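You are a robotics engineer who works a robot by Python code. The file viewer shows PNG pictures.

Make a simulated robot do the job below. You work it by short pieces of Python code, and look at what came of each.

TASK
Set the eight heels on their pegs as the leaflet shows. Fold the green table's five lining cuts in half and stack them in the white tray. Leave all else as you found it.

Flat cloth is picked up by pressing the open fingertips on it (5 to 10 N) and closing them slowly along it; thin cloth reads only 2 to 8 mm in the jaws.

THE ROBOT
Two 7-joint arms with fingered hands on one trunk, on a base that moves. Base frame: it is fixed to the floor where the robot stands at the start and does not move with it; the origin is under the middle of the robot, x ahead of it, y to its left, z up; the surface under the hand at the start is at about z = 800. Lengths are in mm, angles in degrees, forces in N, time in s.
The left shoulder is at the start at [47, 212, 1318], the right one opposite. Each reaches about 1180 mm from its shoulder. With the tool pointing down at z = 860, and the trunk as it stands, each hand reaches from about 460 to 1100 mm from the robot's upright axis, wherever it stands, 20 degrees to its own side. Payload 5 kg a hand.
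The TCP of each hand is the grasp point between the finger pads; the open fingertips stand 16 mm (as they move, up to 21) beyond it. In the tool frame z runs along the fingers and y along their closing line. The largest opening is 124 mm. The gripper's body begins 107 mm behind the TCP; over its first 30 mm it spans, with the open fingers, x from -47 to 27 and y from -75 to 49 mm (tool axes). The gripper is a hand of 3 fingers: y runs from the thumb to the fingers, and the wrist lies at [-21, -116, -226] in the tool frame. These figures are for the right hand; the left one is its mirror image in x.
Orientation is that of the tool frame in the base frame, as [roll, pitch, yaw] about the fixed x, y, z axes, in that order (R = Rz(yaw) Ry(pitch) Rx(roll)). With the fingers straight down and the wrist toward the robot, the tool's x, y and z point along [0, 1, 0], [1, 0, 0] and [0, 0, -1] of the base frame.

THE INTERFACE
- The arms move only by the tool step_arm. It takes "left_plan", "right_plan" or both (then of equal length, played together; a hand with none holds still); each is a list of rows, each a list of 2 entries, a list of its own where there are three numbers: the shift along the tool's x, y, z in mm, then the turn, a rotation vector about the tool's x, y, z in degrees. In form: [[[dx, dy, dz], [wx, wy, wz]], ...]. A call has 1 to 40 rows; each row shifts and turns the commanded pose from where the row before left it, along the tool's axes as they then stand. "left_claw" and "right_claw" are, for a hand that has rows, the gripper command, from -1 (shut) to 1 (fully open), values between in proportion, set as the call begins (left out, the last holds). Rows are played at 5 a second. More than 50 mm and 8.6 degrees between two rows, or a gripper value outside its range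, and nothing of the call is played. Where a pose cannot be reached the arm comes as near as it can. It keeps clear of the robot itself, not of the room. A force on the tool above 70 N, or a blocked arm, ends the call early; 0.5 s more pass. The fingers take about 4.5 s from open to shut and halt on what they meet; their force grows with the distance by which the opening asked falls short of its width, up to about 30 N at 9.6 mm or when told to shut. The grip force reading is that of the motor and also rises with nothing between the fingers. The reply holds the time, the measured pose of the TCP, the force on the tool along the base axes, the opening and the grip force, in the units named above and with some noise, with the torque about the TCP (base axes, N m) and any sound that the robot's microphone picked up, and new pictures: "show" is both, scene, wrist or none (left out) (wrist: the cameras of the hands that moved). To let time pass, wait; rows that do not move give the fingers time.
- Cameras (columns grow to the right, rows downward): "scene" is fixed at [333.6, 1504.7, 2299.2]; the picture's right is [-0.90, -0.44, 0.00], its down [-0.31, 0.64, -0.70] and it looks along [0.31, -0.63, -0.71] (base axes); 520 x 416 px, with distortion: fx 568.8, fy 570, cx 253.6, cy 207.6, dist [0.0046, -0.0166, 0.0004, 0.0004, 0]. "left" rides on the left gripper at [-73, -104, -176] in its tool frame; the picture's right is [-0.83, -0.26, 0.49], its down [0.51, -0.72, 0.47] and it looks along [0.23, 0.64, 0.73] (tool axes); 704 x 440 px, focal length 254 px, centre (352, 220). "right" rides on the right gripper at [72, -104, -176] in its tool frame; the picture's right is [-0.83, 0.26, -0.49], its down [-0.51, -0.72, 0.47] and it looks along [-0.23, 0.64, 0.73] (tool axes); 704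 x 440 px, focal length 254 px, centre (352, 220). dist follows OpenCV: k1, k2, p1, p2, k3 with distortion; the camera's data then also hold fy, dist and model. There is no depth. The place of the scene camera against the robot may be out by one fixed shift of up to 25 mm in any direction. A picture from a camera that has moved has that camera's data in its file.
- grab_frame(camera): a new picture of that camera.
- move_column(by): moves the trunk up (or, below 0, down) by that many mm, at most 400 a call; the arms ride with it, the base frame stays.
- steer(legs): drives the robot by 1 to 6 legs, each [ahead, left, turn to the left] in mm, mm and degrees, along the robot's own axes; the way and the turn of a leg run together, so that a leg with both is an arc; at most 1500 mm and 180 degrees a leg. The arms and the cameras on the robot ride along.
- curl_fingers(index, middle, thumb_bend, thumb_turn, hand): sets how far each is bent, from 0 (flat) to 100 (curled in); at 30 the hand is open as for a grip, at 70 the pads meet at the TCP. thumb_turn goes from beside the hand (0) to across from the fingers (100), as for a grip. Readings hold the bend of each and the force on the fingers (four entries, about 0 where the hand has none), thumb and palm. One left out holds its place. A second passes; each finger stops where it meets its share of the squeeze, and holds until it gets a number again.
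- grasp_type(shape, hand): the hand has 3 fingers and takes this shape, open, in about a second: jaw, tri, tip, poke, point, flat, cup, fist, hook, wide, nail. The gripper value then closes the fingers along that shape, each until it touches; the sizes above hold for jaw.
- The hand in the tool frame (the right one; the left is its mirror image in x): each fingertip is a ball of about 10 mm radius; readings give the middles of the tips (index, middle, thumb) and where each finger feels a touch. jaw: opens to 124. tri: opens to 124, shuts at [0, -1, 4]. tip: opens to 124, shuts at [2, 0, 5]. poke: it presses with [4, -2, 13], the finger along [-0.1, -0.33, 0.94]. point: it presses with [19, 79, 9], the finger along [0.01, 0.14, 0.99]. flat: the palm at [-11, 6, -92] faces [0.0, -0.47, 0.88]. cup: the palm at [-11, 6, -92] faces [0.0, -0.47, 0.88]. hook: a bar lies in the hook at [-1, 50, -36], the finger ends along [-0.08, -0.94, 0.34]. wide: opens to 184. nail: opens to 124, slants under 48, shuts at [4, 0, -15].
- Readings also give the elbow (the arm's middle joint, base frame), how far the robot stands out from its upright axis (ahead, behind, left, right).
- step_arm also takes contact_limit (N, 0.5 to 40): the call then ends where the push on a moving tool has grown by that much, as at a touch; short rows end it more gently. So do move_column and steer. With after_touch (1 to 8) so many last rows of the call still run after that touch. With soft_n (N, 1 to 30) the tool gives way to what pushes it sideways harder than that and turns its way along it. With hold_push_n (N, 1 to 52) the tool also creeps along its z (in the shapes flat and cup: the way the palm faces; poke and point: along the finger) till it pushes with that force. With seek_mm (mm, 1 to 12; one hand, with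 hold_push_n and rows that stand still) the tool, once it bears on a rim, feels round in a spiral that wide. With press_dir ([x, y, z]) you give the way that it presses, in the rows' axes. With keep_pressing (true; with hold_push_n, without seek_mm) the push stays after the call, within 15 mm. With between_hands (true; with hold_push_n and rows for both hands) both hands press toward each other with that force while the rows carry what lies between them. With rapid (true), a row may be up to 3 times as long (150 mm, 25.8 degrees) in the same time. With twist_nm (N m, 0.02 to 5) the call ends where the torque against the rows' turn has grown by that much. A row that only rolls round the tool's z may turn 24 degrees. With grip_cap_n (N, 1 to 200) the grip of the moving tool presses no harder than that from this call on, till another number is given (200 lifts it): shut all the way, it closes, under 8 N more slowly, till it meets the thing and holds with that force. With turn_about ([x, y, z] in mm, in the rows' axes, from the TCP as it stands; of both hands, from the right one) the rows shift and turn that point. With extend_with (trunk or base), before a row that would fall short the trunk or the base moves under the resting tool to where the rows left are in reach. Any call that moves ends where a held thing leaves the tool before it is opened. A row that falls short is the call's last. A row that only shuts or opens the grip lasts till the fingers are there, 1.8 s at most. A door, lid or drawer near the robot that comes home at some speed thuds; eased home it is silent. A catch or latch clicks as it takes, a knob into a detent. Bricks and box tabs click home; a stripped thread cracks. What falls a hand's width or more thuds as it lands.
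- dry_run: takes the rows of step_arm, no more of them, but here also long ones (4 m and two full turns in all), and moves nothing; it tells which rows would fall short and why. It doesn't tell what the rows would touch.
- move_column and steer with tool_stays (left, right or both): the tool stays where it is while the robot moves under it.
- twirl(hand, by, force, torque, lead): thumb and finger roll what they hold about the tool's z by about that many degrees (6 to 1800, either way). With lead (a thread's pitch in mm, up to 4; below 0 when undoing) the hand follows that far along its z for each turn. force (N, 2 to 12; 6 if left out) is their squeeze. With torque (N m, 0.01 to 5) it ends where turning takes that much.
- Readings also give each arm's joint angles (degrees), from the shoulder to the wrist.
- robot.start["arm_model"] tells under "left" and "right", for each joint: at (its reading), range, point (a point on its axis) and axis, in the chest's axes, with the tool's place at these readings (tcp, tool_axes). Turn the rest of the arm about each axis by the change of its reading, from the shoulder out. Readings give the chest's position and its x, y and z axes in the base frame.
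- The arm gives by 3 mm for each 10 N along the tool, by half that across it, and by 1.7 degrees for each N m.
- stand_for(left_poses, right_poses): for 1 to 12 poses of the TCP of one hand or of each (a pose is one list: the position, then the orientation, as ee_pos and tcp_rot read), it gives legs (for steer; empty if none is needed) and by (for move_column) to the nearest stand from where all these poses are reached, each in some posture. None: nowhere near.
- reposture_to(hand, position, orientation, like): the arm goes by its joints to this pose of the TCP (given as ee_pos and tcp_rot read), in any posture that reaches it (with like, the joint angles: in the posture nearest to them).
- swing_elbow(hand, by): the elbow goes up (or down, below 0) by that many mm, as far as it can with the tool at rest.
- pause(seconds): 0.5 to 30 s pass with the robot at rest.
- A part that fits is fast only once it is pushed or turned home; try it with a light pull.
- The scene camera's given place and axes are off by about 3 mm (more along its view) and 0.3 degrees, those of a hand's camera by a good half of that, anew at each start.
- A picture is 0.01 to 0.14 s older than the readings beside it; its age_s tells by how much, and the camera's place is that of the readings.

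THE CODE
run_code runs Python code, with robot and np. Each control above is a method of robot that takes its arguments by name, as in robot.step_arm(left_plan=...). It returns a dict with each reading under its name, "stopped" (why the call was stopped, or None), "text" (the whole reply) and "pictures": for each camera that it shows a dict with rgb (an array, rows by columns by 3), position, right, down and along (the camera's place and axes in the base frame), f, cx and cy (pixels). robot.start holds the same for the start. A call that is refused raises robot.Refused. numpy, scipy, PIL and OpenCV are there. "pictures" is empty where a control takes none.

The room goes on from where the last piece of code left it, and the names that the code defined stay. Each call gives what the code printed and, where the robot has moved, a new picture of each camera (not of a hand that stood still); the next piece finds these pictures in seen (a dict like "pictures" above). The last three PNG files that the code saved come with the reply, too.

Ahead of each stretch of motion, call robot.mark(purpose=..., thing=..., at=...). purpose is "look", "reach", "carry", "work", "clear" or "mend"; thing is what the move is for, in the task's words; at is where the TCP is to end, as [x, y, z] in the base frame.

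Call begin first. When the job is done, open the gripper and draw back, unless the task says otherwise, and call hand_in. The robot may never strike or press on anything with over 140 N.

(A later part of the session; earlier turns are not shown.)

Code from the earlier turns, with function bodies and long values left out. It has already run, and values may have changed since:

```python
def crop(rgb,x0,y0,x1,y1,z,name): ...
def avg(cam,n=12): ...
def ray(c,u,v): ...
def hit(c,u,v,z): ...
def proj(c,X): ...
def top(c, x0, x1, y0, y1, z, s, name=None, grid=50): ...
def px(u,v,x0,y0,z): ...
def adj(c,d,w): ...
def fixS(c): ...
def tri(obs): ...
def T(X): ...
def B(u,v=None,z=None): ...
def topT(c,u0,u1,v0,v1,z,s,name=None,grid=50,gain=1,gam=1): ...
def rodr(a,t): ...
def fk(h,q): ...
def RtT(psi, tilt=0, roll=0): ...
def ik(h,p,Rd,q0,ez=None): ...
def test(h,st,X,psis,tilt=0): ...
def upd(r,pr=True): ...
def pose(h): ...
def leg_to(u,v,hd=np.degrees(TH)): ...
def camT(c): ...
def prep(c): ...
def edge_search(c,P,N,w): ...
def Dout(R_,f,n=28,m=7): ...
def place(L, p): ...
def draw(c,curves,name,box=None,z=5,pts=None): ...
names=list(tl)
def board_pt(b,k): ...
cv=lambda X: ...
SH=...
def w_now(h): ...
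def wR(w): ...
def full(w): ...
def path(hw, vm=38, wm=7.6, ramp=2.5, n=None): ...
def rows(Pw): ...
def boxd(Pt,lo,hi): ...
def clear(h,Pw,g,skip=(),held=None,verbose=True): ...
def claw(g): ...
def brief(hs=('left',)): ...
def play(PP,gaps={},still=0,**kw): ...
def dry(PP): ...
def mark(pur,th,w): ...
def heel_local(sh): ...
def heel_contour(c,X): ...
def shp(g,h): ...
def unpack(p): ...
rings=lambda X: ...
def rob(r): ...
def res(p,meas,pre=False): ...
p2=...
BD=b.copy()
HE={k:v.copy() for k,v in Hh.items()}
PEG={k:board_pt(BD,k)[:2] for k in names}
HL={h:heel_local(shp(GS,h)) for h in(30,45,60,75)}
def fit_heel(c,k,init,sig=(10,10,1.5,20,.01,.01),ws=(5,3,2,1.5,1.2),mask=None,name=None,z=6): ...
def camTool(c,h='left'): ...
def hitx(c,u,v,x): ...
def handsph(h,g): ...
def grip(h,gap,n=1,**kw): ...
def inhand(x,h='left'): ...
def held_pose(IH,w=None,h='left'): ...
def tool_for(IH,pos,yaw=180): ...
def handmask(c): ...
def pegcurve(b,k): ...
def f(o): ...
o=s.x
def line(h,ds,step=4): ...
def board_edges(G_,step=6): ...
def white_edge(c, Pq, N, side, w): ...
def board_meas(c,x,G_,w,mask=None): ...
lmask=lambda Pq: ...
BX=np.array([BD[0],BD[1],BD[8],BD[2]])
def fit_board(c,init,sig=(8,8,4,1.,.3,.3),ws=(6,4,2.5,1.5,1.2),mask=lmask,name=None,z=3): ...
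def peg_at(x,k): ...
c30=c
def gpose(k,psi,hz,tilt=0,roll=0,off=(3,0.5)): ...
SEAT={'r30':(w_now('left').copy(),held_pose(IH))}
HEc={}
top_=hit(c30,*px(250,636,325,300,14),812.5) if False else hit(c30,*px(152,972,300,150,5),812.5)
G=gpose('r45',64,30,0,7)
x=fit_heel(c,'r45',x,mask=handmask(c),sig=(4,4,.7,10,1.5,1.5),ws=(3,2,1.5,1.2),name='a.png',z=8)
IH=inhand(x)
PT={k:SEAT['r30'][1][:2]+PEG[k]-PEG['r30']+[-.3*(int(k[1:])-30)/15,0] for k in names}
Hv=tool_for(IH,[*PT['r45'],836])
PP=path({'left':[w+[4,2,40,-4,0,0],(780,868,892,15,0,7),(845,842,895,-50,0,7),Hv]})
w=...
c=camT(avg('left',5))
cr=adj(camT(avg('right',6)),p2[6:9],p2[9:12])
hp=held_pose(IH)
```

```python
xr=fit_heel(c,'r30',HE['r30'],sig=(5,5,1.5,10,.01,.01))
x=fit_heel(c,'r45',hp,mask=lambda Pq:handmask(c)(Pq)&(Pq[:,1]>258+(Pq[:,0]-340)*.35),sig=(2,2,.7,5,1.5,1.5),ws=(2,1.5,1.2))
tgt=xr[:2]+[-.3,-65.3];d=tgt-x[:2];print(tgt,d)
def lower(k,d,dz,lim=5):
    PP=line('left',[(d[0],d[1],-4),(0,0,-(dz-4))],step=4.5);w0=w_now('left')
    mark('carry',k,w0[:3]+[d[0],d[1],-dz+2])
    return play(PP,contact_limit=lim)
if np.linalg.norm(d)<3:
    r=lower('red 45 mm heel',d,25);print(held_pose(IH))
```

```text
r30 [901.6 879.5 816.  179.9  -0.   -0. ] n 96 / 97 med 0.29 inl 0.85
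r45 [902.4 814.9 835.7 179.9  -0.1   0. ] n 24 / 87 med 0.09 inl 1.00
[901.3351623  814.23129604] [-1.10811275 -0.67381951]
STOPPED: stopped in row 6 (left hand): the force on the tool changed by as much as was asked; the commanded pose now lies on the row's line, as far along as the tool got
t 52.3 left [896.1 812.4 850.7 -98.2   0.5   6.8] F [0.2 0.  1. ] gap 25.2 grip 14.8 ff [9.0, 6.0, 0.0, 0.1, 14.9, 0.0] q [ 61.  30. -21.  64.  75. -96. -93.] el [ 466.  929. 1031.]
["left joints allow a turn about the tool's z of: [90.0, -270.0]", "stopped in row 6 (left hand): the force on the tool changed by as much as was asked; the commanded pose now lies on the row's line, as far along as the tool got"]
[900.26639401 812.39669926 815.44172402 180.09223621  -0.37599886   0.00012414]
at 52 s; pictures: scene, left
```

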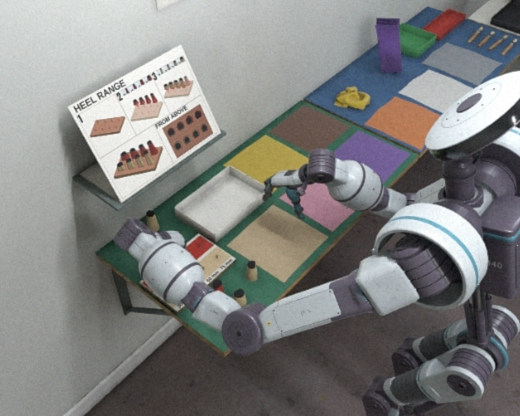

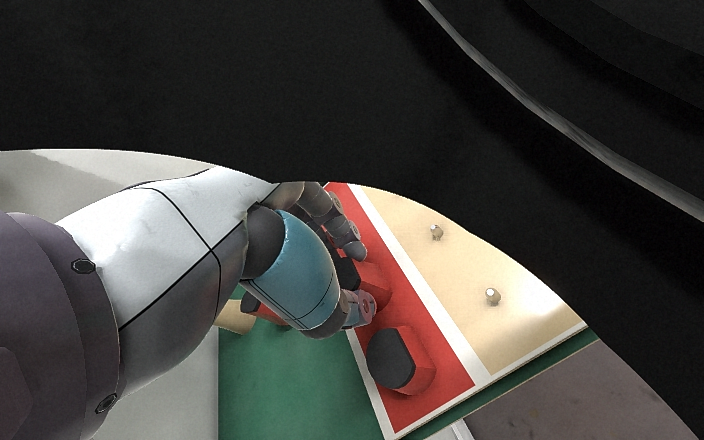

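```python
SEAT['r45']=(w_now('left').copy(),held_pose(IH))
mark('clear','red 45 mm heel',w_now('left')[:3]+[0,0,28])
r=grip('left',44,1)
HE['r45']=np.r_[901,813.8,815,180]
G=gpose('r60',-33,45,3,0);print(G);w=w_now('left')
PRE=np.r_[G[:3]+[-14,6,38],-35,15,0]
PP=path({'left':[w+[0,0,27,2,0,0],(935,795,888,-70,10,4),PRE]},vm=25,wm=7)
_=clear('left',PP['left'],50);_=dry(PP)
```

```text
t 54.0 left [896.3 812.4 850.5 -98.2   0.6   6.9] F [-0.  -0.2  0.1] gap 44.1 grip 0.2 ff [0.0, 0.0, 0.0, 0.0, 0.0, 0.0] q [ 61.  30. -21.  64.  75. -96. -93.] el [ 466.  929. 1031.]
[[-8.9, 31.7, 4.6], [15.8, 32.0, 4.8], [-0.2, -32.4, 4.7]] []
[1015.70192768  760.18871319  850.2056621   -33.            3.            0.        ]
left 13 rows; ik err 0.0; q [ 54.  23.  -8.  74.  53. -64. -36.] hand-r30 3@0; hand-r45 4@0; arm-shelf 20@2; hand-board 21@0; hand-r60 22@9; hand-table 34@0;
every row is in reach
left fingertips at the last pose, as now bent (base frame): [[1175.0, 463.0, 891.0], [1194.0, 479.0, 891.0], [1141.0, 516.0, 876.0]]
at 54 s; pictures: scene, left
```

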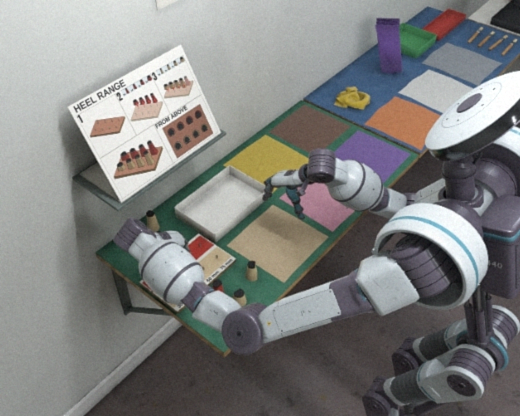

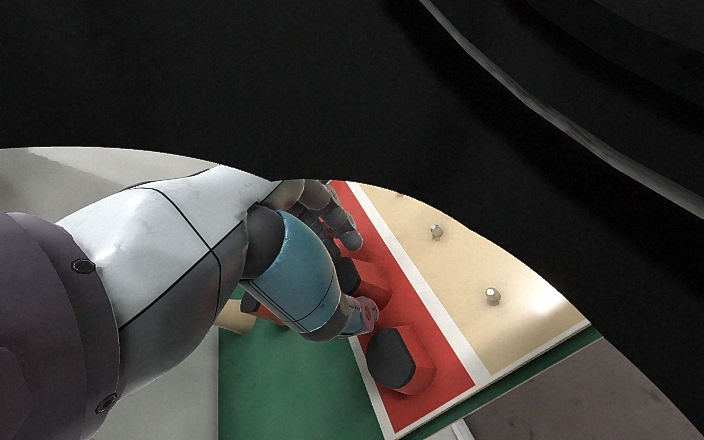

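```python
mark('reach','red 60 mm heel',PRE)
r=play(PP,{'left':49})
c=camT(avg('left',5))
x=fit_heel(c,'r60',HE['r60'],mask=handmask(c),sig=(8,8,1.5,10,.01,.01),name='a.png',z=8)
```

```text
t 57.0 left [1001.9  766.7  888.7  -35.    14.6   -0.1] F [ 0.8  0.6 -0.8] gap 47.0 grip 0.0 ff [0.0, 0.0, 0.0, 0.0, 0.0, 0.0] q [ 54.  23.  -9.  74.  54. -64. -35.] el [445. 881. 978.]
["left joints allow a turn about the tool's z of: [90.0, -200.0]"]
r60 [1017.3  759.9  801.3   61.2   -0.    -0. ] n 69 / 91 med 0.13 inl 1.00
at 57 s; pictures: scene, left, a.png
```

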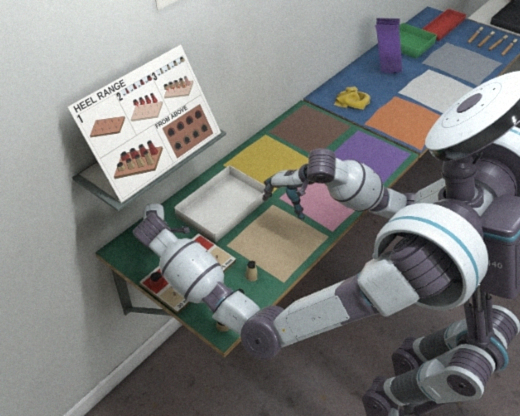

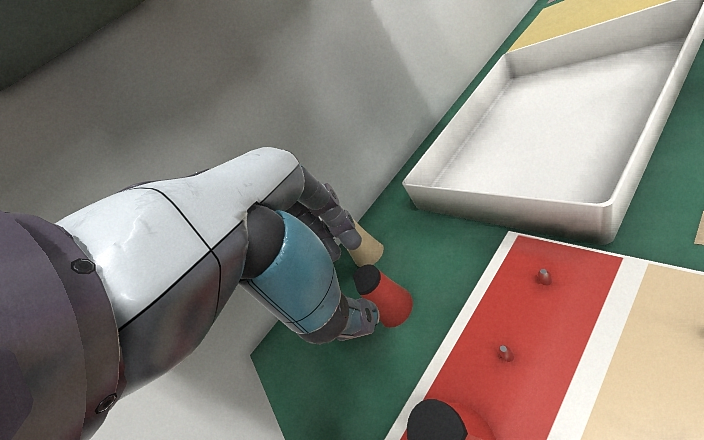

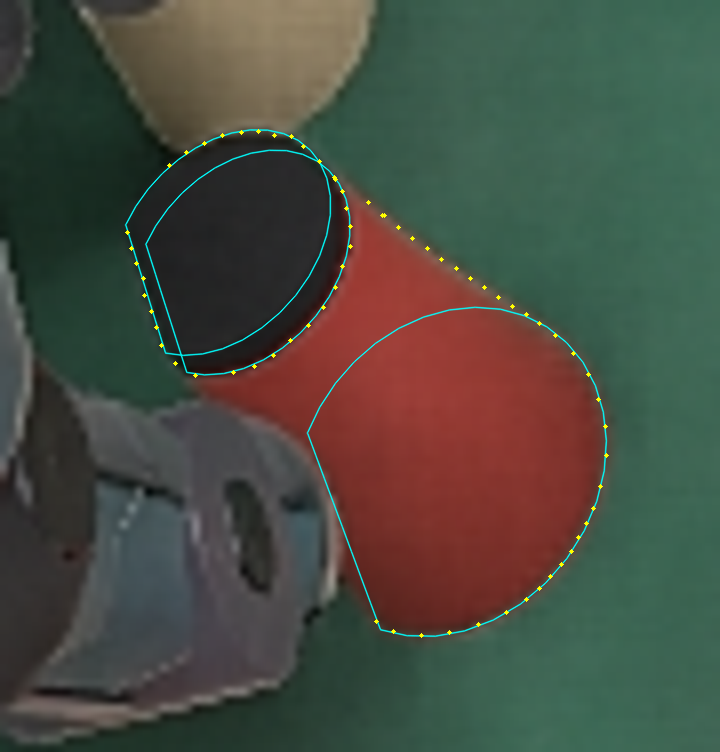

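```python
HE['r60']=x[:4]
def gpose(k,psi,hz,tilt=0,roll=0,off=(3.3,-.6)):
    Rm=RtT(psi,tilt,roll);c_=np.r_[HE[k][:2],HE[k][2]+hz]
    return np.r_[c_-Rm@[off[0],off[1],5],psi,tilt,roll]
NM={k:('red ' if k[0]=='r' else 'tan ')+k[1:]+' mm heel' for k in names}
def take(k,G,via,g,minclear=1):
    PP=path({'left':via+[G]},vm=16,wm=4,ramp=1.5)
    bst=clear('left',PP['left'],g)
    if min(v[0] for v in bst.values())<minclear: print('too tight');return None
    mark('reach',NM[k],G);play(PP)
    c=camT(avg('left',3));x=fit_heel(c,k,HE[k],mask=handmask(c),sig=(6,6,1,10,.01,.01))
    if np.linalg.norm(x[:2]-HE[k][:2])>4: print('heel not where expected');return None
    grip('left',0,2,grip_cap_n=15)
    c=camT(avg('left',5));x=fit_heel(c,k,x,mask=handmask(c),sig=(4,4,.7,10,1.5,1.5),ws=(3,2,1.5,1.2),name='a.png',z=8);IH=inhand(x);print(IH[0])
    return IH
G=gpose('r60',-33,45,3,0)
IH=take('r60',G,[np.r_[G[:3]+[-2,1,22],-34,10,0]],47)
```

```text
left 5 rows; ik err 0.0; q [ 60.  21. -15.  65.  46. -68. -30.] hand-r60 6@5; hand-t75 18@5; arm-shelf 29@5; hand-table 34@5;
t 58.3 left [1016.   756.3  850.1  -33.     3.3    0.2] F [ 0.8  0.7 -1.1] gap 47.0 grip 0.1 ff [0.1, 0.0, 0.0, 0.1, 0.0, 0.1] q [ 60.  21. -15.  66.  46. -67. -30.] el [ 481.  861. 1002.]
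["left joints allow a turn about the tool's z of: [60.0, -150.0]"]
r60 [1017.3  759.9  801.4   60.6    0.    -0. ] n 53 / 99 med 0.14 inl 0.96
t 60.0 left [1015.7  756.4  850.8  -33.     3.4    0.2] F [ 0.8  1.  -0.8] gap 22.6 grip 10.3 ff [6.2, 3.0, 0.0, 0.1, 10.2, 0.0] q [ 60.  21. -15.  66.  46. -67. -30.] el [ 481.  861. 1001.]
[[-9.0, 19.0, 5.5], [15.8, 19.1, 5.1], [0.3, -26.6, 3.3]] ['left_touch: [[-4.3, 13.0, 5.1], [12.1, 12.4, 4.5], [2.7, -17.8, 4.8]]']
r60 [1017.4  760.5  801.5   59.2    0.5   -0.1] n 55 / 98 med 0.08 inl 0.98
[ 4.18507715 -3.79321227 49.14678573]
at 60 s; pictures: scene, left, a.png
```

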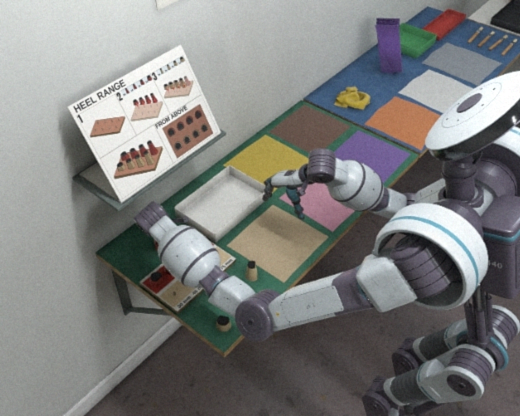

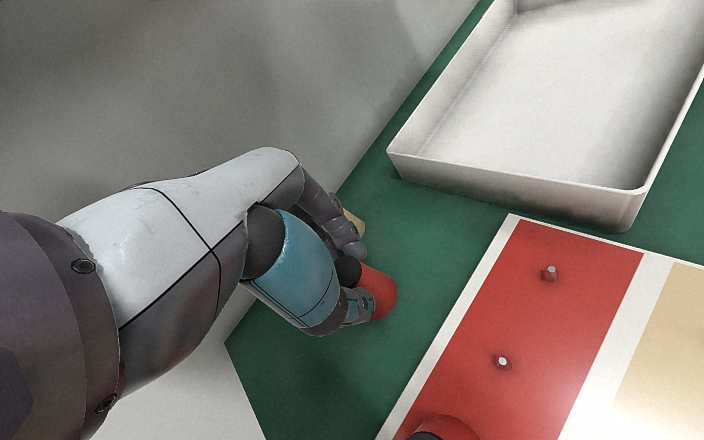

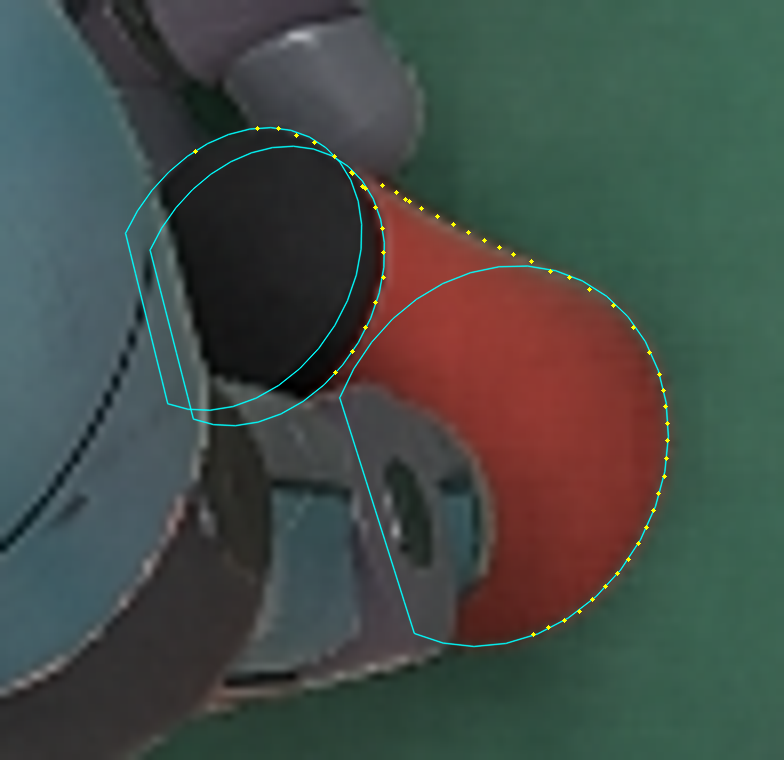

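```python
def carry(k,via,Hv,g,minclear=3):
    PP=path({'left':via+[Hv]})
    bst=clear('left',PP['left'],g,skip=[k]);m=[]
    for w in PP['left']:
        hp=held_pose(IH,w);mm=99
        for j in names:
            if j==k: continue
            sh=SH[int(j[1:])];z=hp[2]-HE[j][2];rr=23.2 if z<0 else 23.2+(sh[2]-23.2)*min(1,z/sh[5])
            mm=min(mm,np.hypot(max(0,np.linalg.norm(hp[:2]-HE[j][:2])-23.2-rr),max(0,z-sh[5]-1)))
        db=boxd(hp[None,:3],(766-23,646-23,700),(947+23,922+23,815))[0]
        dp=min(np.hypot(max(0,np.linalg.norm(hp[:2]-PEG[j])-29),max(0,hp[2]-830)) for j in names)
        m.append((mm,db,dp))
    print('held heel clearance (heels, board, pegs)',np.min(m,0).round(),np.argmin(m,0))
    d=dry(PP)
    if min(v[0] for v in bst.values())<minclear or np.min(m)<3 or 'every row is in reach' not in d['text']: print('not played');return None
    mark('carry',NM[k],Hv);play(PP)
    return camT(avg('left',5))
Hv=tool_for(IH,[900,750,836]);print(Hv);w=w_now('left')
c=carry('r60',[w+[-8,-1,12,8,0,0],(975,748,880,15,w[4],0),(930,746,888,55,w[4],0)],Hv,32)
if c is not None: crop(c['rgb'],280,130,704,440,3,'a.png')
```

```text
[903.99434236 750.52815688 885.30594444  87.78770529   3.62071663  -0.24883836]
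left 19 rows; ik err 0.0; q [  54.   -1.   -8.   80.  -40. -113.   78.] hand-r45 20@17; hand-t75 22@0; arm-shelf 32@0; hand-table 33@0;
held heel clearance (heels, board, pegs) [20. 16.  6.] [19  8 19]
every row is in reach
left fingertips at the last pose, as now bent (base frame): [[1077.0, 518.0, 882.0], [1053.0, 525.0, 882.0], [1055.0, 477.0, 880.0]]
t 64.6 left [904.4 750.9 885.2  87.7   3.9   0. ] F [ 2.3  2.3 -4.6] gap 24.1 grip 10.3 ff [6.4, 3.5, 0.1, 0.1, 9.8, 0.1] q [  55.    2.  -13.   80.  -35. -115.   81.] el [471. 709. 953.]
["left joints allow a turn about the tool's z of: [280.0, -50.0]"]
at 65 s; pictures: scene, left, a.png
```

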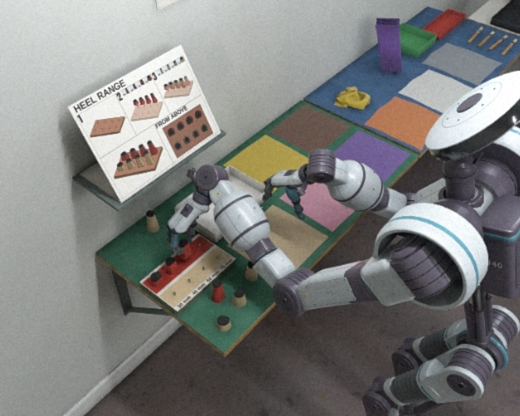

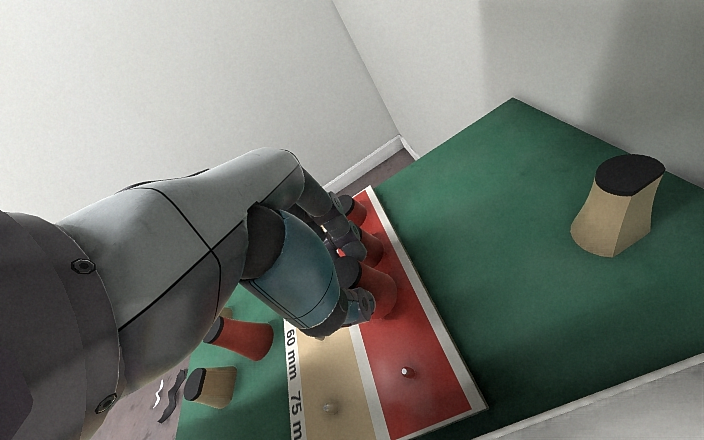

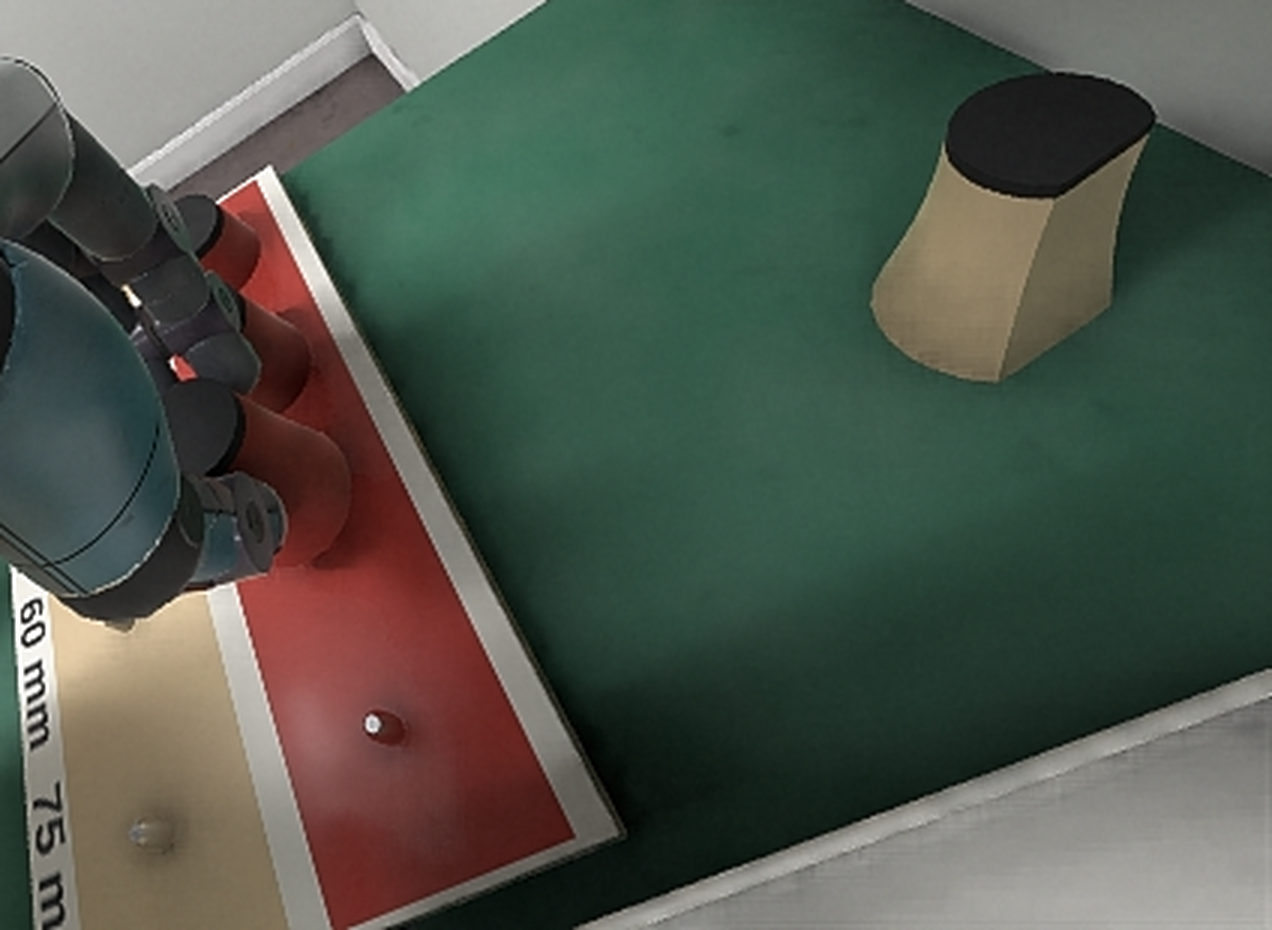

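```python
xb=fit_board(c,BX+[2,-1,0,0],mask=lambda Pq:lmask(Pq)&~((Pq[:,0]<400)&(Pq[:,1]<322)&(Pq[:,0]<372+(Pq[:,1]-190)*.2)),name='b.png',z=3)
pk=peg_at(xb,'r75');tip=hit(c,*px(373,723,280,130,3),pk[2]+15.3);print(pk,tip,hit(c,*px(138,834,280,130,3),pk[2]+15.3),peg_at(xb,'t75'))
x=fit_heel(c,'r60',held_pose(IH),mask=handmask(c),sig=(2,2,.7,5,1.5,1.5),ws=(2,1.5,1.2),name='a.png',z=8)
print(held_pose(IH),peg_at(xb,'r60'))
HE['t75']=fit_heel(c,'t75',HE['t75'],sig=(8,8,2,10,.01,.01))[:4]
```

```text
board [861.45 782.29 817.89  -0.48  -0.51  -1.22] sd [0.11 0.1  0.48] n 122 med 0.16 inl 0.91
[900.34431665 684.02761082 819.60238766] [901.87271162 682.55232451 834.90238766] [824.67849175 682.78433489 834.90238766] [820.89442908 684.68496901 817.90835576]
r60 [901.3 751.9 836.1 180.2   1.2   0.2] n 51 / 98 med 0.18 inl 0.96
[900.17209436 750.62553839 835.90902808 179.91290119   0.28904299   0.2374308 ] [900.89673886 749.31502667 819.02821614]
t75 [1096.   717.5  802.2  -80.6   -0.    -0. ] n 149 / 149 med 0.26 inl 0.89
at 65 s; pictures: b.png, a.png
```

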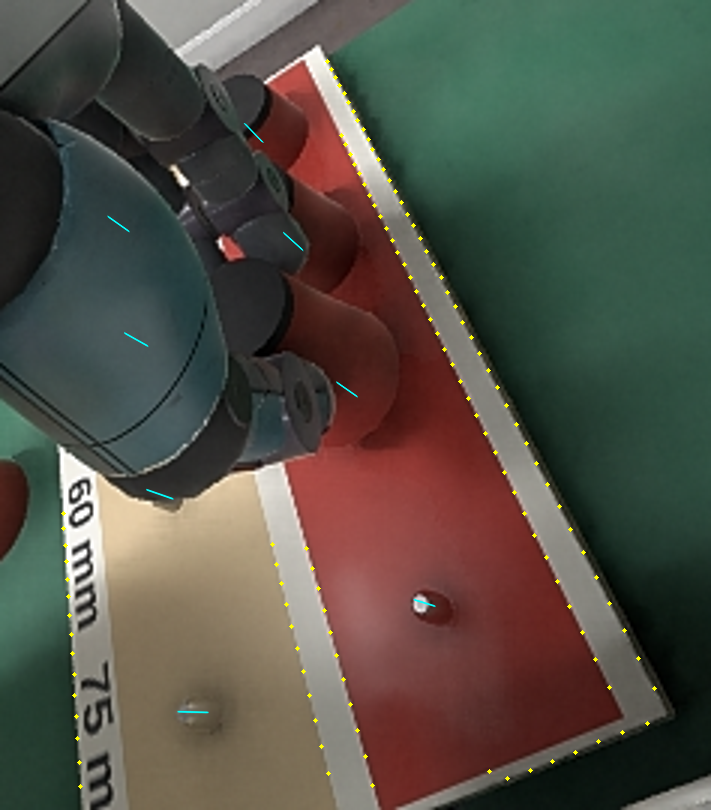

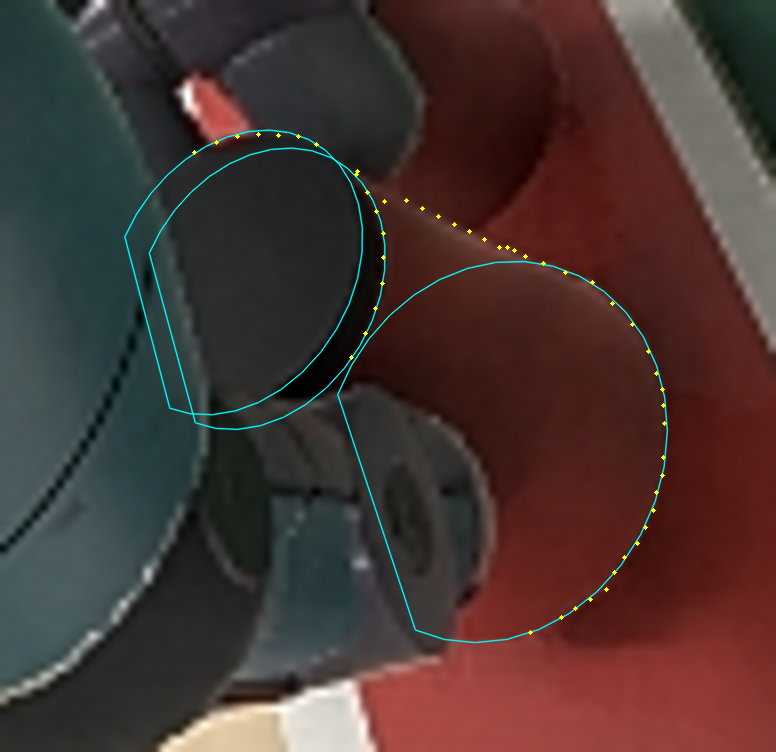

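```python
c60=c;IH=inhand(x)
r=lower(NM['r60'],(-.3,-3.2),25);print(held_pose(IH))
c=camT(avg('left',4));crop(c['rgb'],280,150,520,440,4,'a.png')
```

```text
STOPPED: stopped in row 7 (left hand): the force on the tool changed by as much as was asked; the commanded pose now lies on the row's line, as far along as the tool got
t 66.7 left [903.9 747.7 865.5  87.7   3.8   0. ] F [ 0.3 -0.   1.2] gap 24.1 grip 14.9 ff [8.6, 3.5, 0.0, 0.1, 12.9, 0.0] q [  54.    2.  -13.   78.  -35. -113.   82.] el [464. 706. 948.]
["left joints allow a turn about the tool's z of: [280.0, -50.0]", "stopped in row 7 (left hand): the force on the tool changed by as much as was asked; the commanded pose now lies on the row's line, as far along as the tool got"]
[900.79866793 748.59588575 816.37956343 180.23865675   1.13942795   0.1690945 ]
at 67 s; pictures: scene, left, a.png
```

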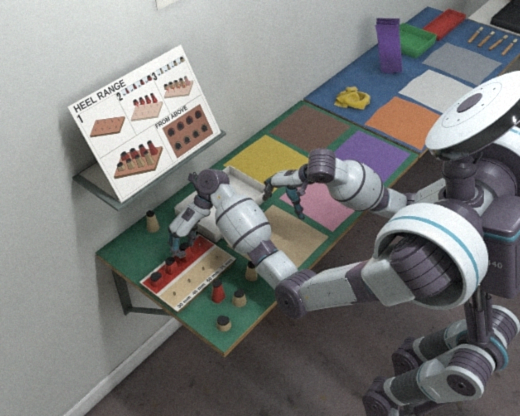

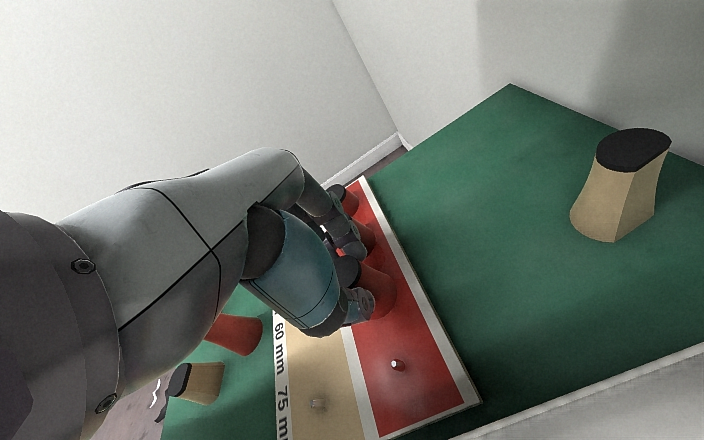

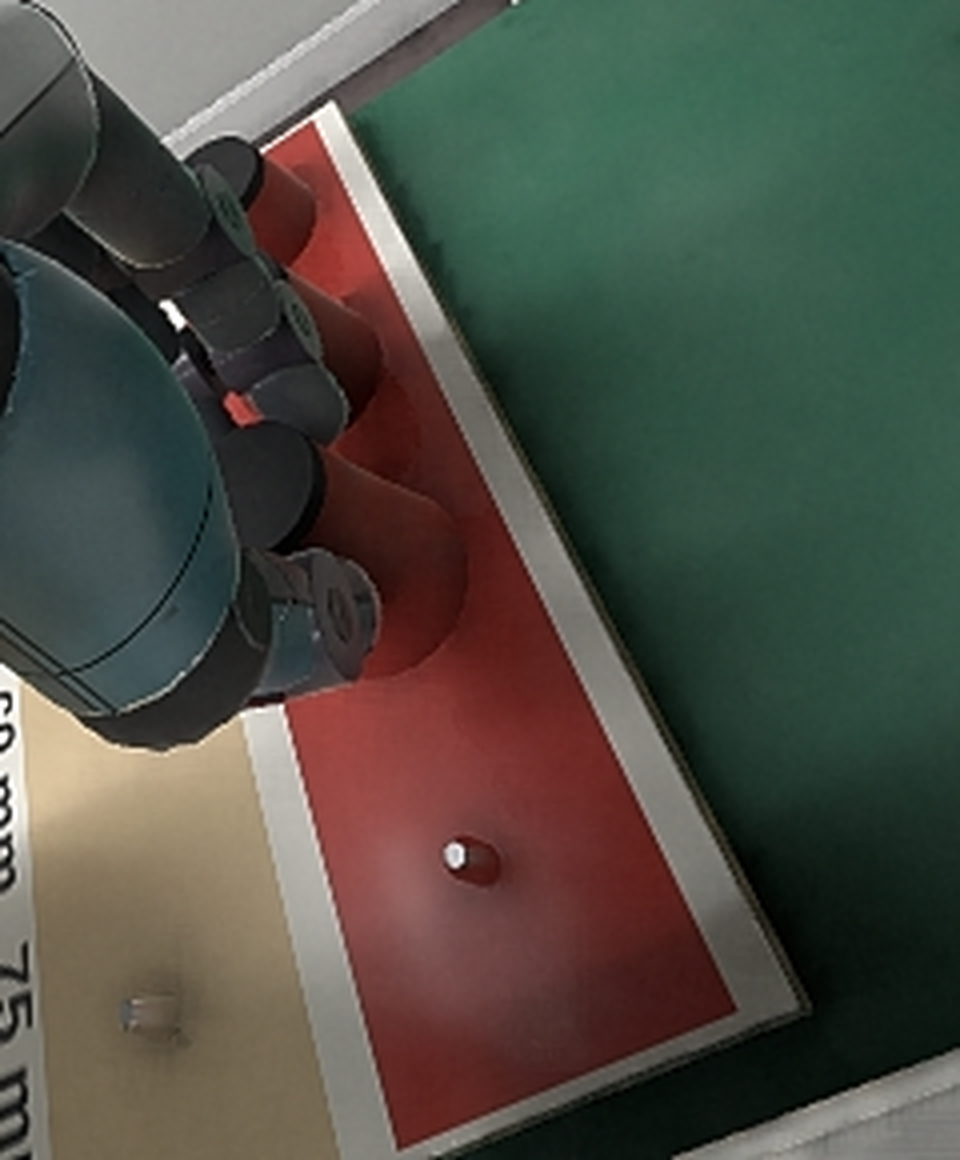

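```python
SEAT['r60']=(w_now('left').copy(),held_pose(IH))
def release(k,g,up=28):
    mark('clear',NM[k],w_now('left')[:3]+[0,0,up]);hp=held_pose(IH);grip('left',g,1);HE[k]=np.r_[hp[:4]]
def reach(k,via,PRE,g,minclear=2):
    PP=path({'left':via+[PRE]});bst=clear('left',PP['left'],g);d=dry(PP)
    if min(v[0] for v in bst.values())<minclear or 'every row is in reach' not in d['text']: print('not played');return None
    mark('reach',NM[k],PRE);play(PP,{'left':g})
    c=camT(avg('left',5));HE[k]=fit_heel(c,k,HE[k],mask=handmask(c),sig=(8,8,1.5,10,.01,.01),ws=(6,4,3,2,1.5,1.2),name='a.png',z=8)[:4]
    return c
release('r60',44)
G=gpose('r75',2,58,0,0,(3.3,-1.5));w=w_now('left')
c=reach('r75',[w+[-2,0,30,-3,0,0],(830,762,908,50,2,0)],G+[0,0,40,0,0,0],49)
```

```text
t 68.2 left [904.1 747.6 865.3  87.7   3.9   0. ] F [0.2 0.1 0.1] gap 44.7 grip 0.0 ff [0.0, 0.1, 0.0, 0.0, 0.0, 0.1] q [  54.    2.  -13.   78.  -35. -113.   82.] el [464. 706. 948.]
[[-8.6, 31.9, 4.8], [15.7, 31.7, 4.9], [-0.4, -33.5, 4.2]] []
left 15 rows; ik err 0.0; q [ 25.  26.  -0. 125.  21. -91.  16.] hand-r45 6@0; hand-r60 7@0; hand-r75 15@13; hand-board 34@0;
every row is in reach
left fingertips at the last pose, as now bent (base frame): [[920.0, 570.0, 900.0], [924.0, 595.0, 900.0], [858.0, 593.0, 901.0]]
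t 71.6 left [716.6 788.9 904.    2.1   0.2  -0.2] F [-1.1 -0.9  1.8] gap 49.0 grip 0.1 ff [0.1, 0.0, 0.0, 0.0, 0.1, 0.1] q [ 24.  30.  -3. 125.  22. -89.  20.] el [237. 934. 909.]
["left joints allow a turn about the tool's z of: [230.0, -110.0]"]
r75 [714.2 791.6 801.9 180.9  -0.   -0. ] n 58 / 84 med 0.14 inl 0.95
at 72 s; pictures: scene, left, a.png
```

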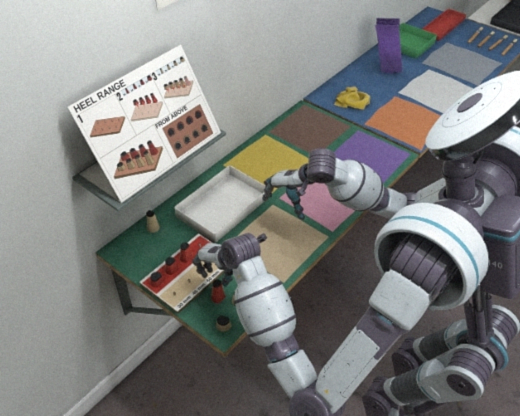

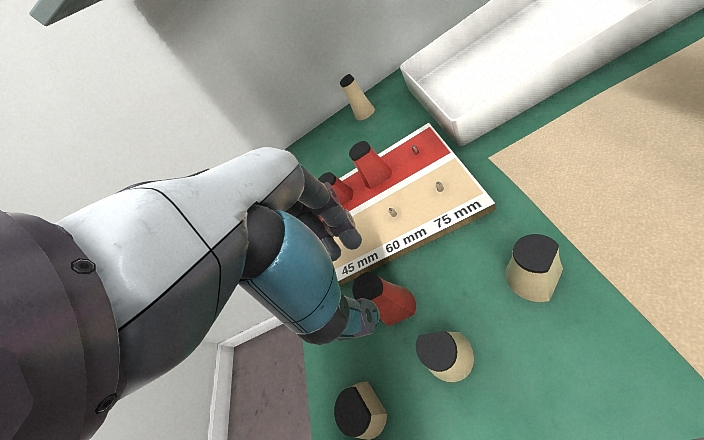

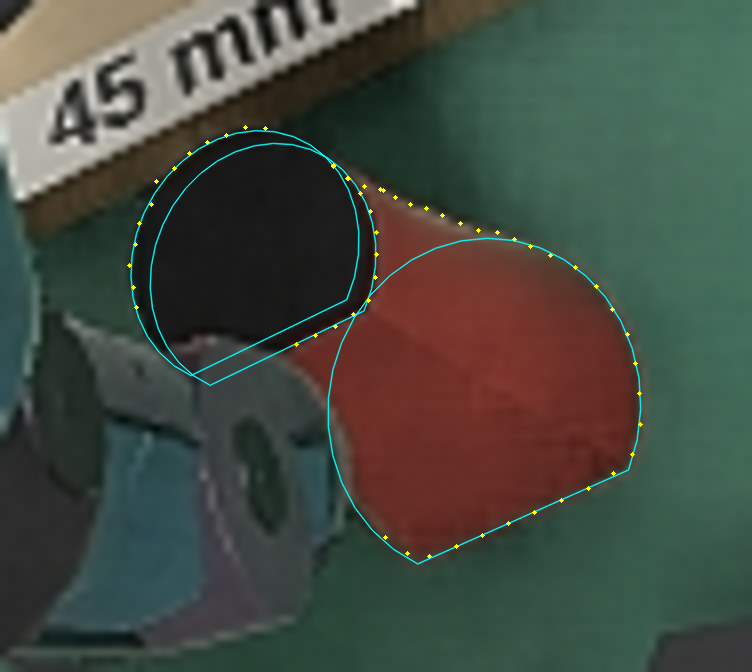

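```python
for k in('t30','t45','t60'): HE[k]=fit_heel(c,k,HE[k]+[0,-3,0,0],mask=lmask,sig=(8,8,2,10,.01,.01),ws=(6,4,3,2,1.5,1.2))[:4]
G=gpose('r75',1,57,0,0,(3.3,-1.5))
IH=take('r75',G,[],49)
if IH is not None:
    Hv=tool_for(IH,[900,683.5,836]);print(Hv);w=w_now('left')
    c=carry('r75',[w+[3,-3,30,0,0,0],(800,712,908,Hv[3],Hv[4],Hv[5]),Hv+[-18,2,6,0,0,0]],Hv,28)
    if c is not None: crop(c['rgb'],280,130,600,440,4,'b.png')
```

```text
t30 [633.8 856.2 801.7 -68.    0.   -0. ] n 69 / 82 med 0.12 inl 0.97
t45 [654.4 759.7 801.6 -10.2   0.    0. ] n 82 / 84 med 0.13 inl 0.96
t60 [ 687.7  656.6  801.7 -142.4   -0.     0. ] n 101 / 101 med 0.22 inl 0.94
left 5 rows; ik err 0.0; q [ 22.  29.  -4. 122.  21. -84.  19.] hand-r75 7@5; hand-t45 15@5;
t 73.1 left [715.8 788.2 864.7   1.1   0.1  -0.2] F [-1.2 -1.   2.2] gap 49.0 grip 0.0 ff [0.0, 0.0, 0.0, 0.1, 0.0, 0.0] q [ 22.  29.  -4. 122.  21. -84.  19.] el [216. 931. 904.]
["left joints allow a turn about the tool's z of: [220.0, -120.0]"]
r75 [714.7 791.5 801.1 181.    0.    0. ] n 56 / 97 med 0.15 inl 0.91
t 75.5 left [715.8 788.3 864.6   1.2   0.1  -0.2] F [-1.3 -1.1  1.8] gap 18.8 grip 10.6 ff [5.0, 3.7, 0.0, 0.0, 9.9, 0.0] q [ 22.  29.  -4. 122.  21. -84.  19.] el [216. 931. 904.]
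[[-9.2, 18.9, 5.4], [15.8, 16.3, 5.0], [-0.5, -21.3, 3.1]] ['left_touch: [[-4.8, 11.5, 4.4], [11.1, 11.5, 5.4], [-0.1, -13.0, 3.7]]']
r75 [715.  790.9 801.5 183.9  -0.4   0.2] n 48 / 97 med 0.08 inl 0.94
[ 2.8875724  -0.95096442 63.10958677]
[900.52008183 680.38271534 899.10367977  -2.67104123   0.25980592   0.18347505]
left 10 rows; ik err 0.0; q [ 47.  19. -17.  99.  16. -84.  17.] hand-t45 22@0; hand-r60 33@8;
held heel clearance (heels, board, pegs) [21. 21.  6.] [10 10 10]
every row is in reach
left fingertips at the last pose, as now bent (base frame): [[1057.0, 420.0, 893.0], [1062.0, 445.0, 893.0], [1021.0, 440.0, 895.0]]
t 78.0 left [900.6 679.5 898.4  -2.9  -0.1   0.1] F [-1.2 -1.   1.8] gap 18.0 grip 10.6 ff [6.6, 6.8, 0.1, 0.1, 10.8, 0.0] q [ 48.  19. -18.  98.  17. -84.  17.] el [409. 842. 936.]
["left joints allow a turn about the tool's z of: [200.0, -100.0]"]
at 78 s; pictures: scene, left, a.png, b.png
```

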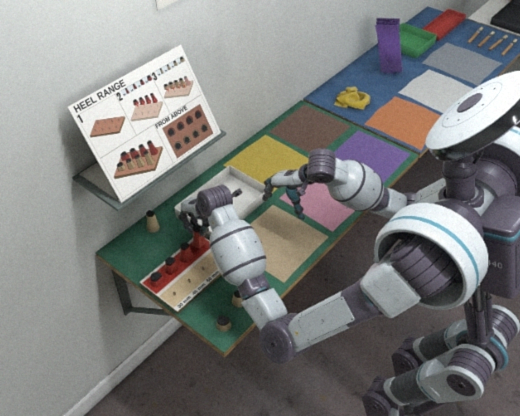

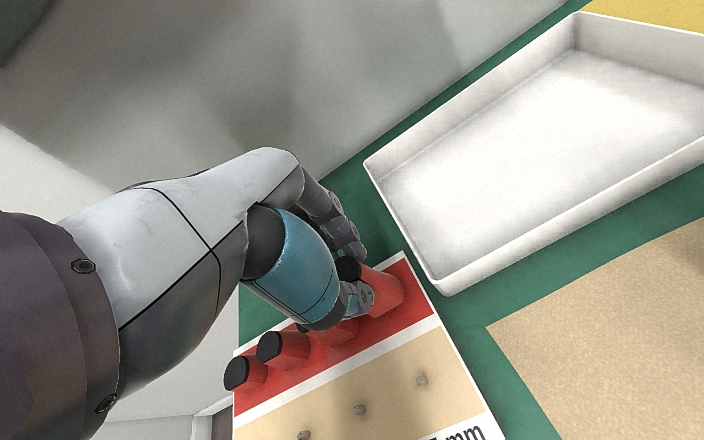

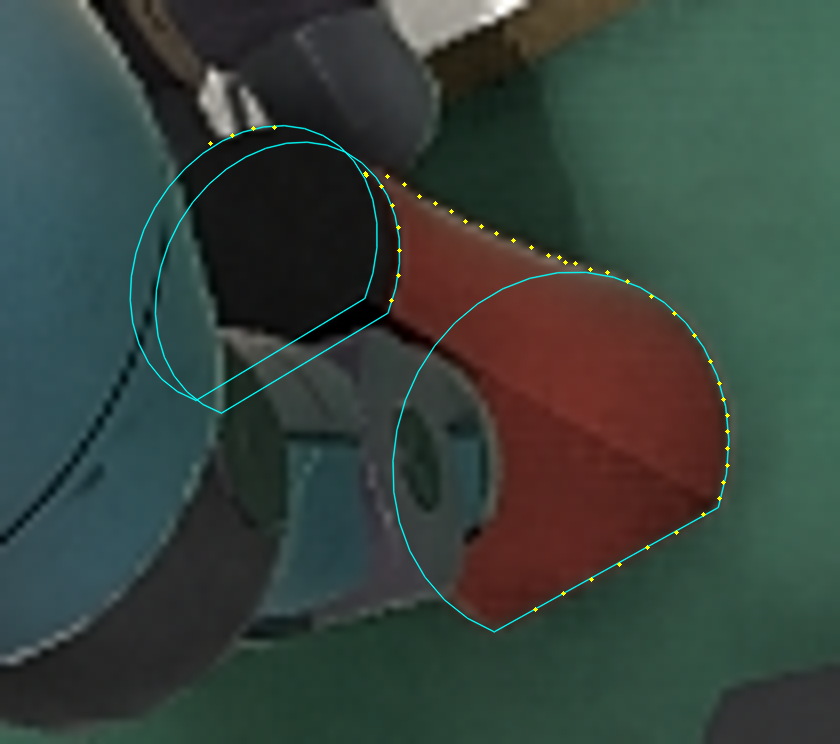

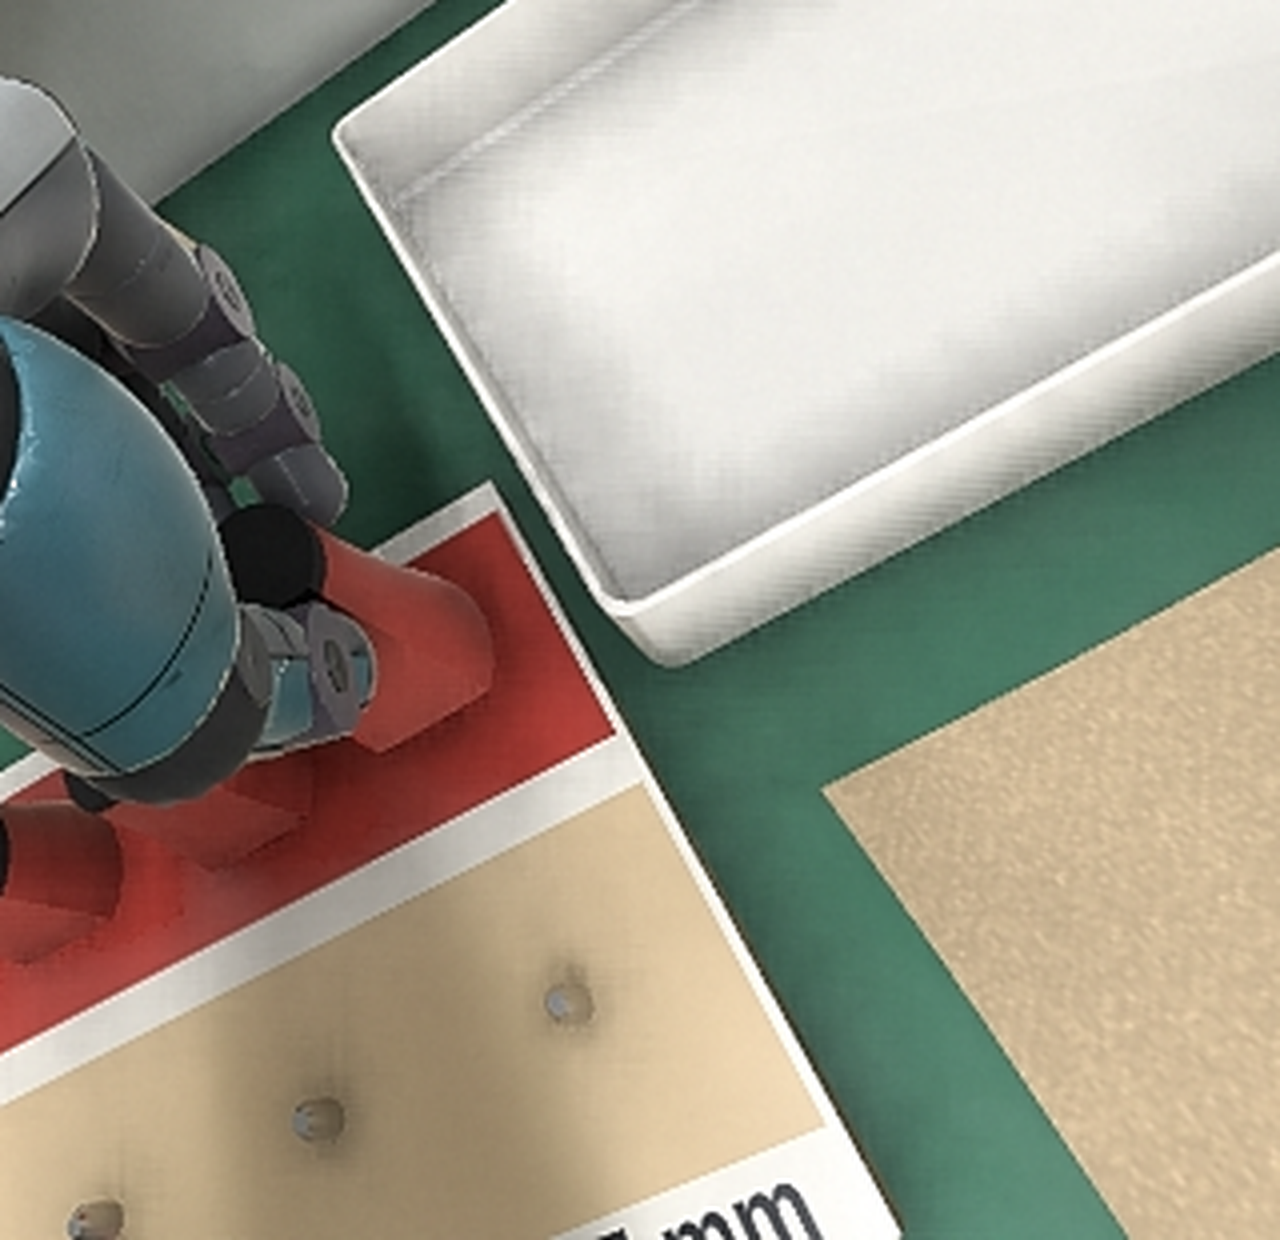

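```python
c75=c
xb=fit_board(c,BX+[2,-3,0,0],name='b.png',z=3)
for k,q in(('t75',(558,1003)),('t60',(304,1119)),('t45',(80,1223))): print(k,hit(c,*px(*q,280,130,4),829.5).round(1),peg_at(xb,k).round(1))
for k in('r30','r45'): fit_heel(c,k,HE[k],mask=lmask,sig=(5,5,1.5,10,.01,.01))
x=fit_heel(c,'r75',held_pose(IH),mask=handmask(c),sig=(2,2,.7,5,1.5,1.5),ws=(2,1.5,1.2),name='a.png',z=8)
print(held_pose(IH),peg_at(xb,'r75'))
```

```text
board [861.03 780.78 814.97  -0.66  -0.41  -0.6 ] sd [0.1  0.09 0.35] n 166 med 0.29 inl 0.81
t75 [821.4 682.5 829.5] [820.2 683.3 815.2]
t60 [822.3 747.  829.5] [820.9 748.6 814.8]
t45 [822.9 811.2 829.5] [821.7 813.9 814.3]
r30 [902.6 878.9 815.3 181.    0.    0. ] n 59 / 72 med 0.19 inl 0.97
r45 [902.2 812.7 816.1 179.6   0.    0. ] n 56 / 79 med 0.19 inl 0.91
r75 [899.3 681.9 835.9 180.8  -0.8   0.2] n 54 / 98 med 0.21 inl 0.91
[899.69640871 682.56714563 835.29730498 179.77193132  -0.06516712   0.3635668 ] [899.62480186 682.39357139 816.07620919]
at 78 s; pictures: b.png, a.png
```

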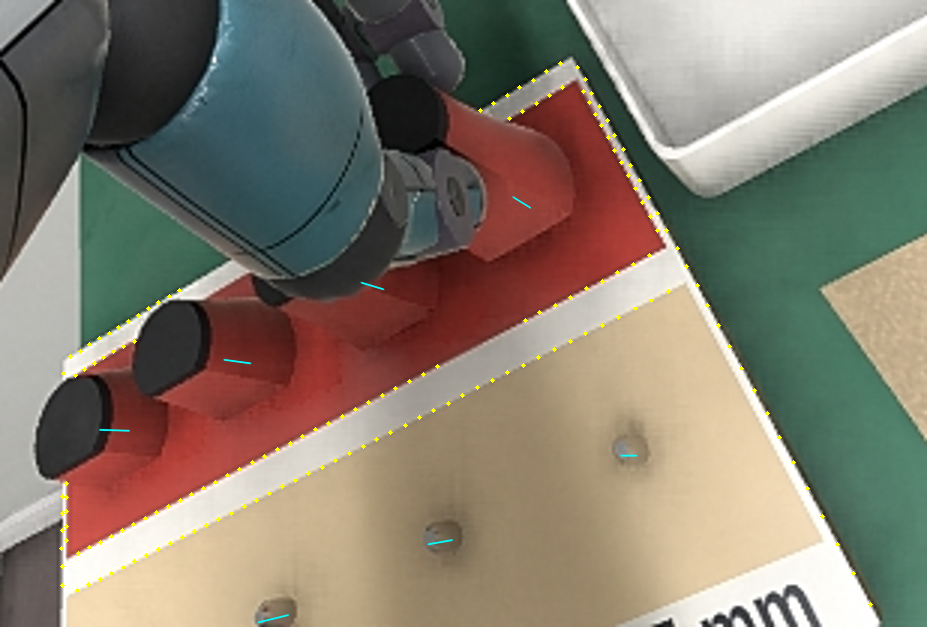

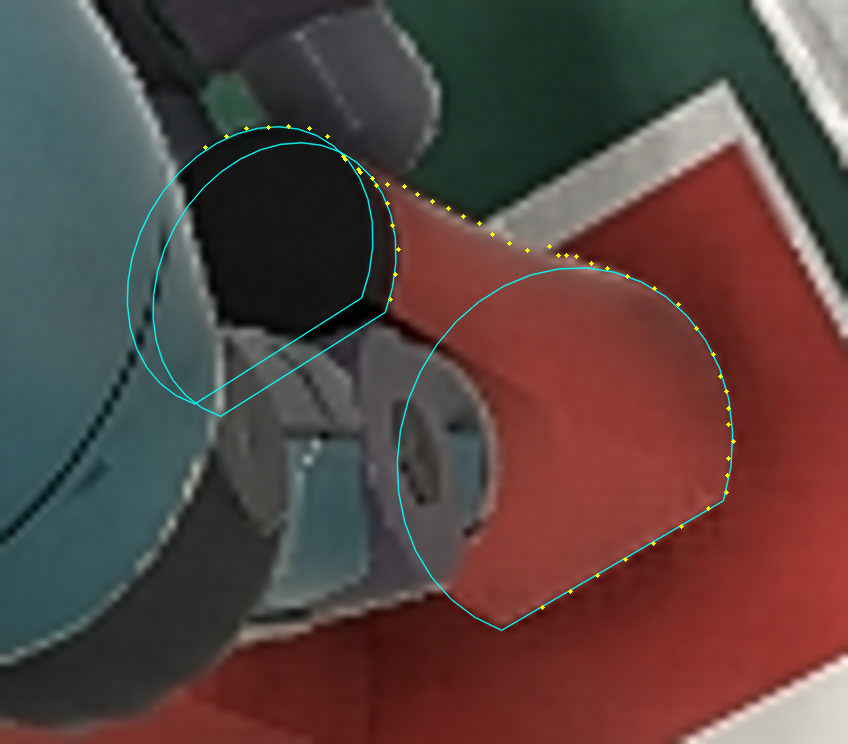

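```python
IH=inhand(x)
r=lower(NM['r75'],(1.3,0),25);print(held_pose(IH))
```

```text
STOPPED: stopped in row 6 (left hand): the force on the tool changed by as much as was asked; the commanded pose now lies on the row's line, as far along as the tool got
t 79.8 left [901.6 679.5 880.   -2.8  -0.1   0.1] F [-0.2 -0.7  0.7] gap 17.4 grip 14.1 ff [7.8, 7.5, 0.0, 0.0, 13.8, 0.0] q [ 47.  19. -18.  97.  16. -82.  17.] el [402. 840. 931.]
["left joints allow a turn about the tool's z of: [200.0, -100.0]", "stopped in row 6 (left hand): the force on the tool changed by as much as was asked; the commanded pose now lies on the row's line, as far along as the tool got"]
[900.21841883 681.86573269 817.502787   180.86484216  -0.83765436   0.23299808]
at 80 s; pictures: scene, left
```

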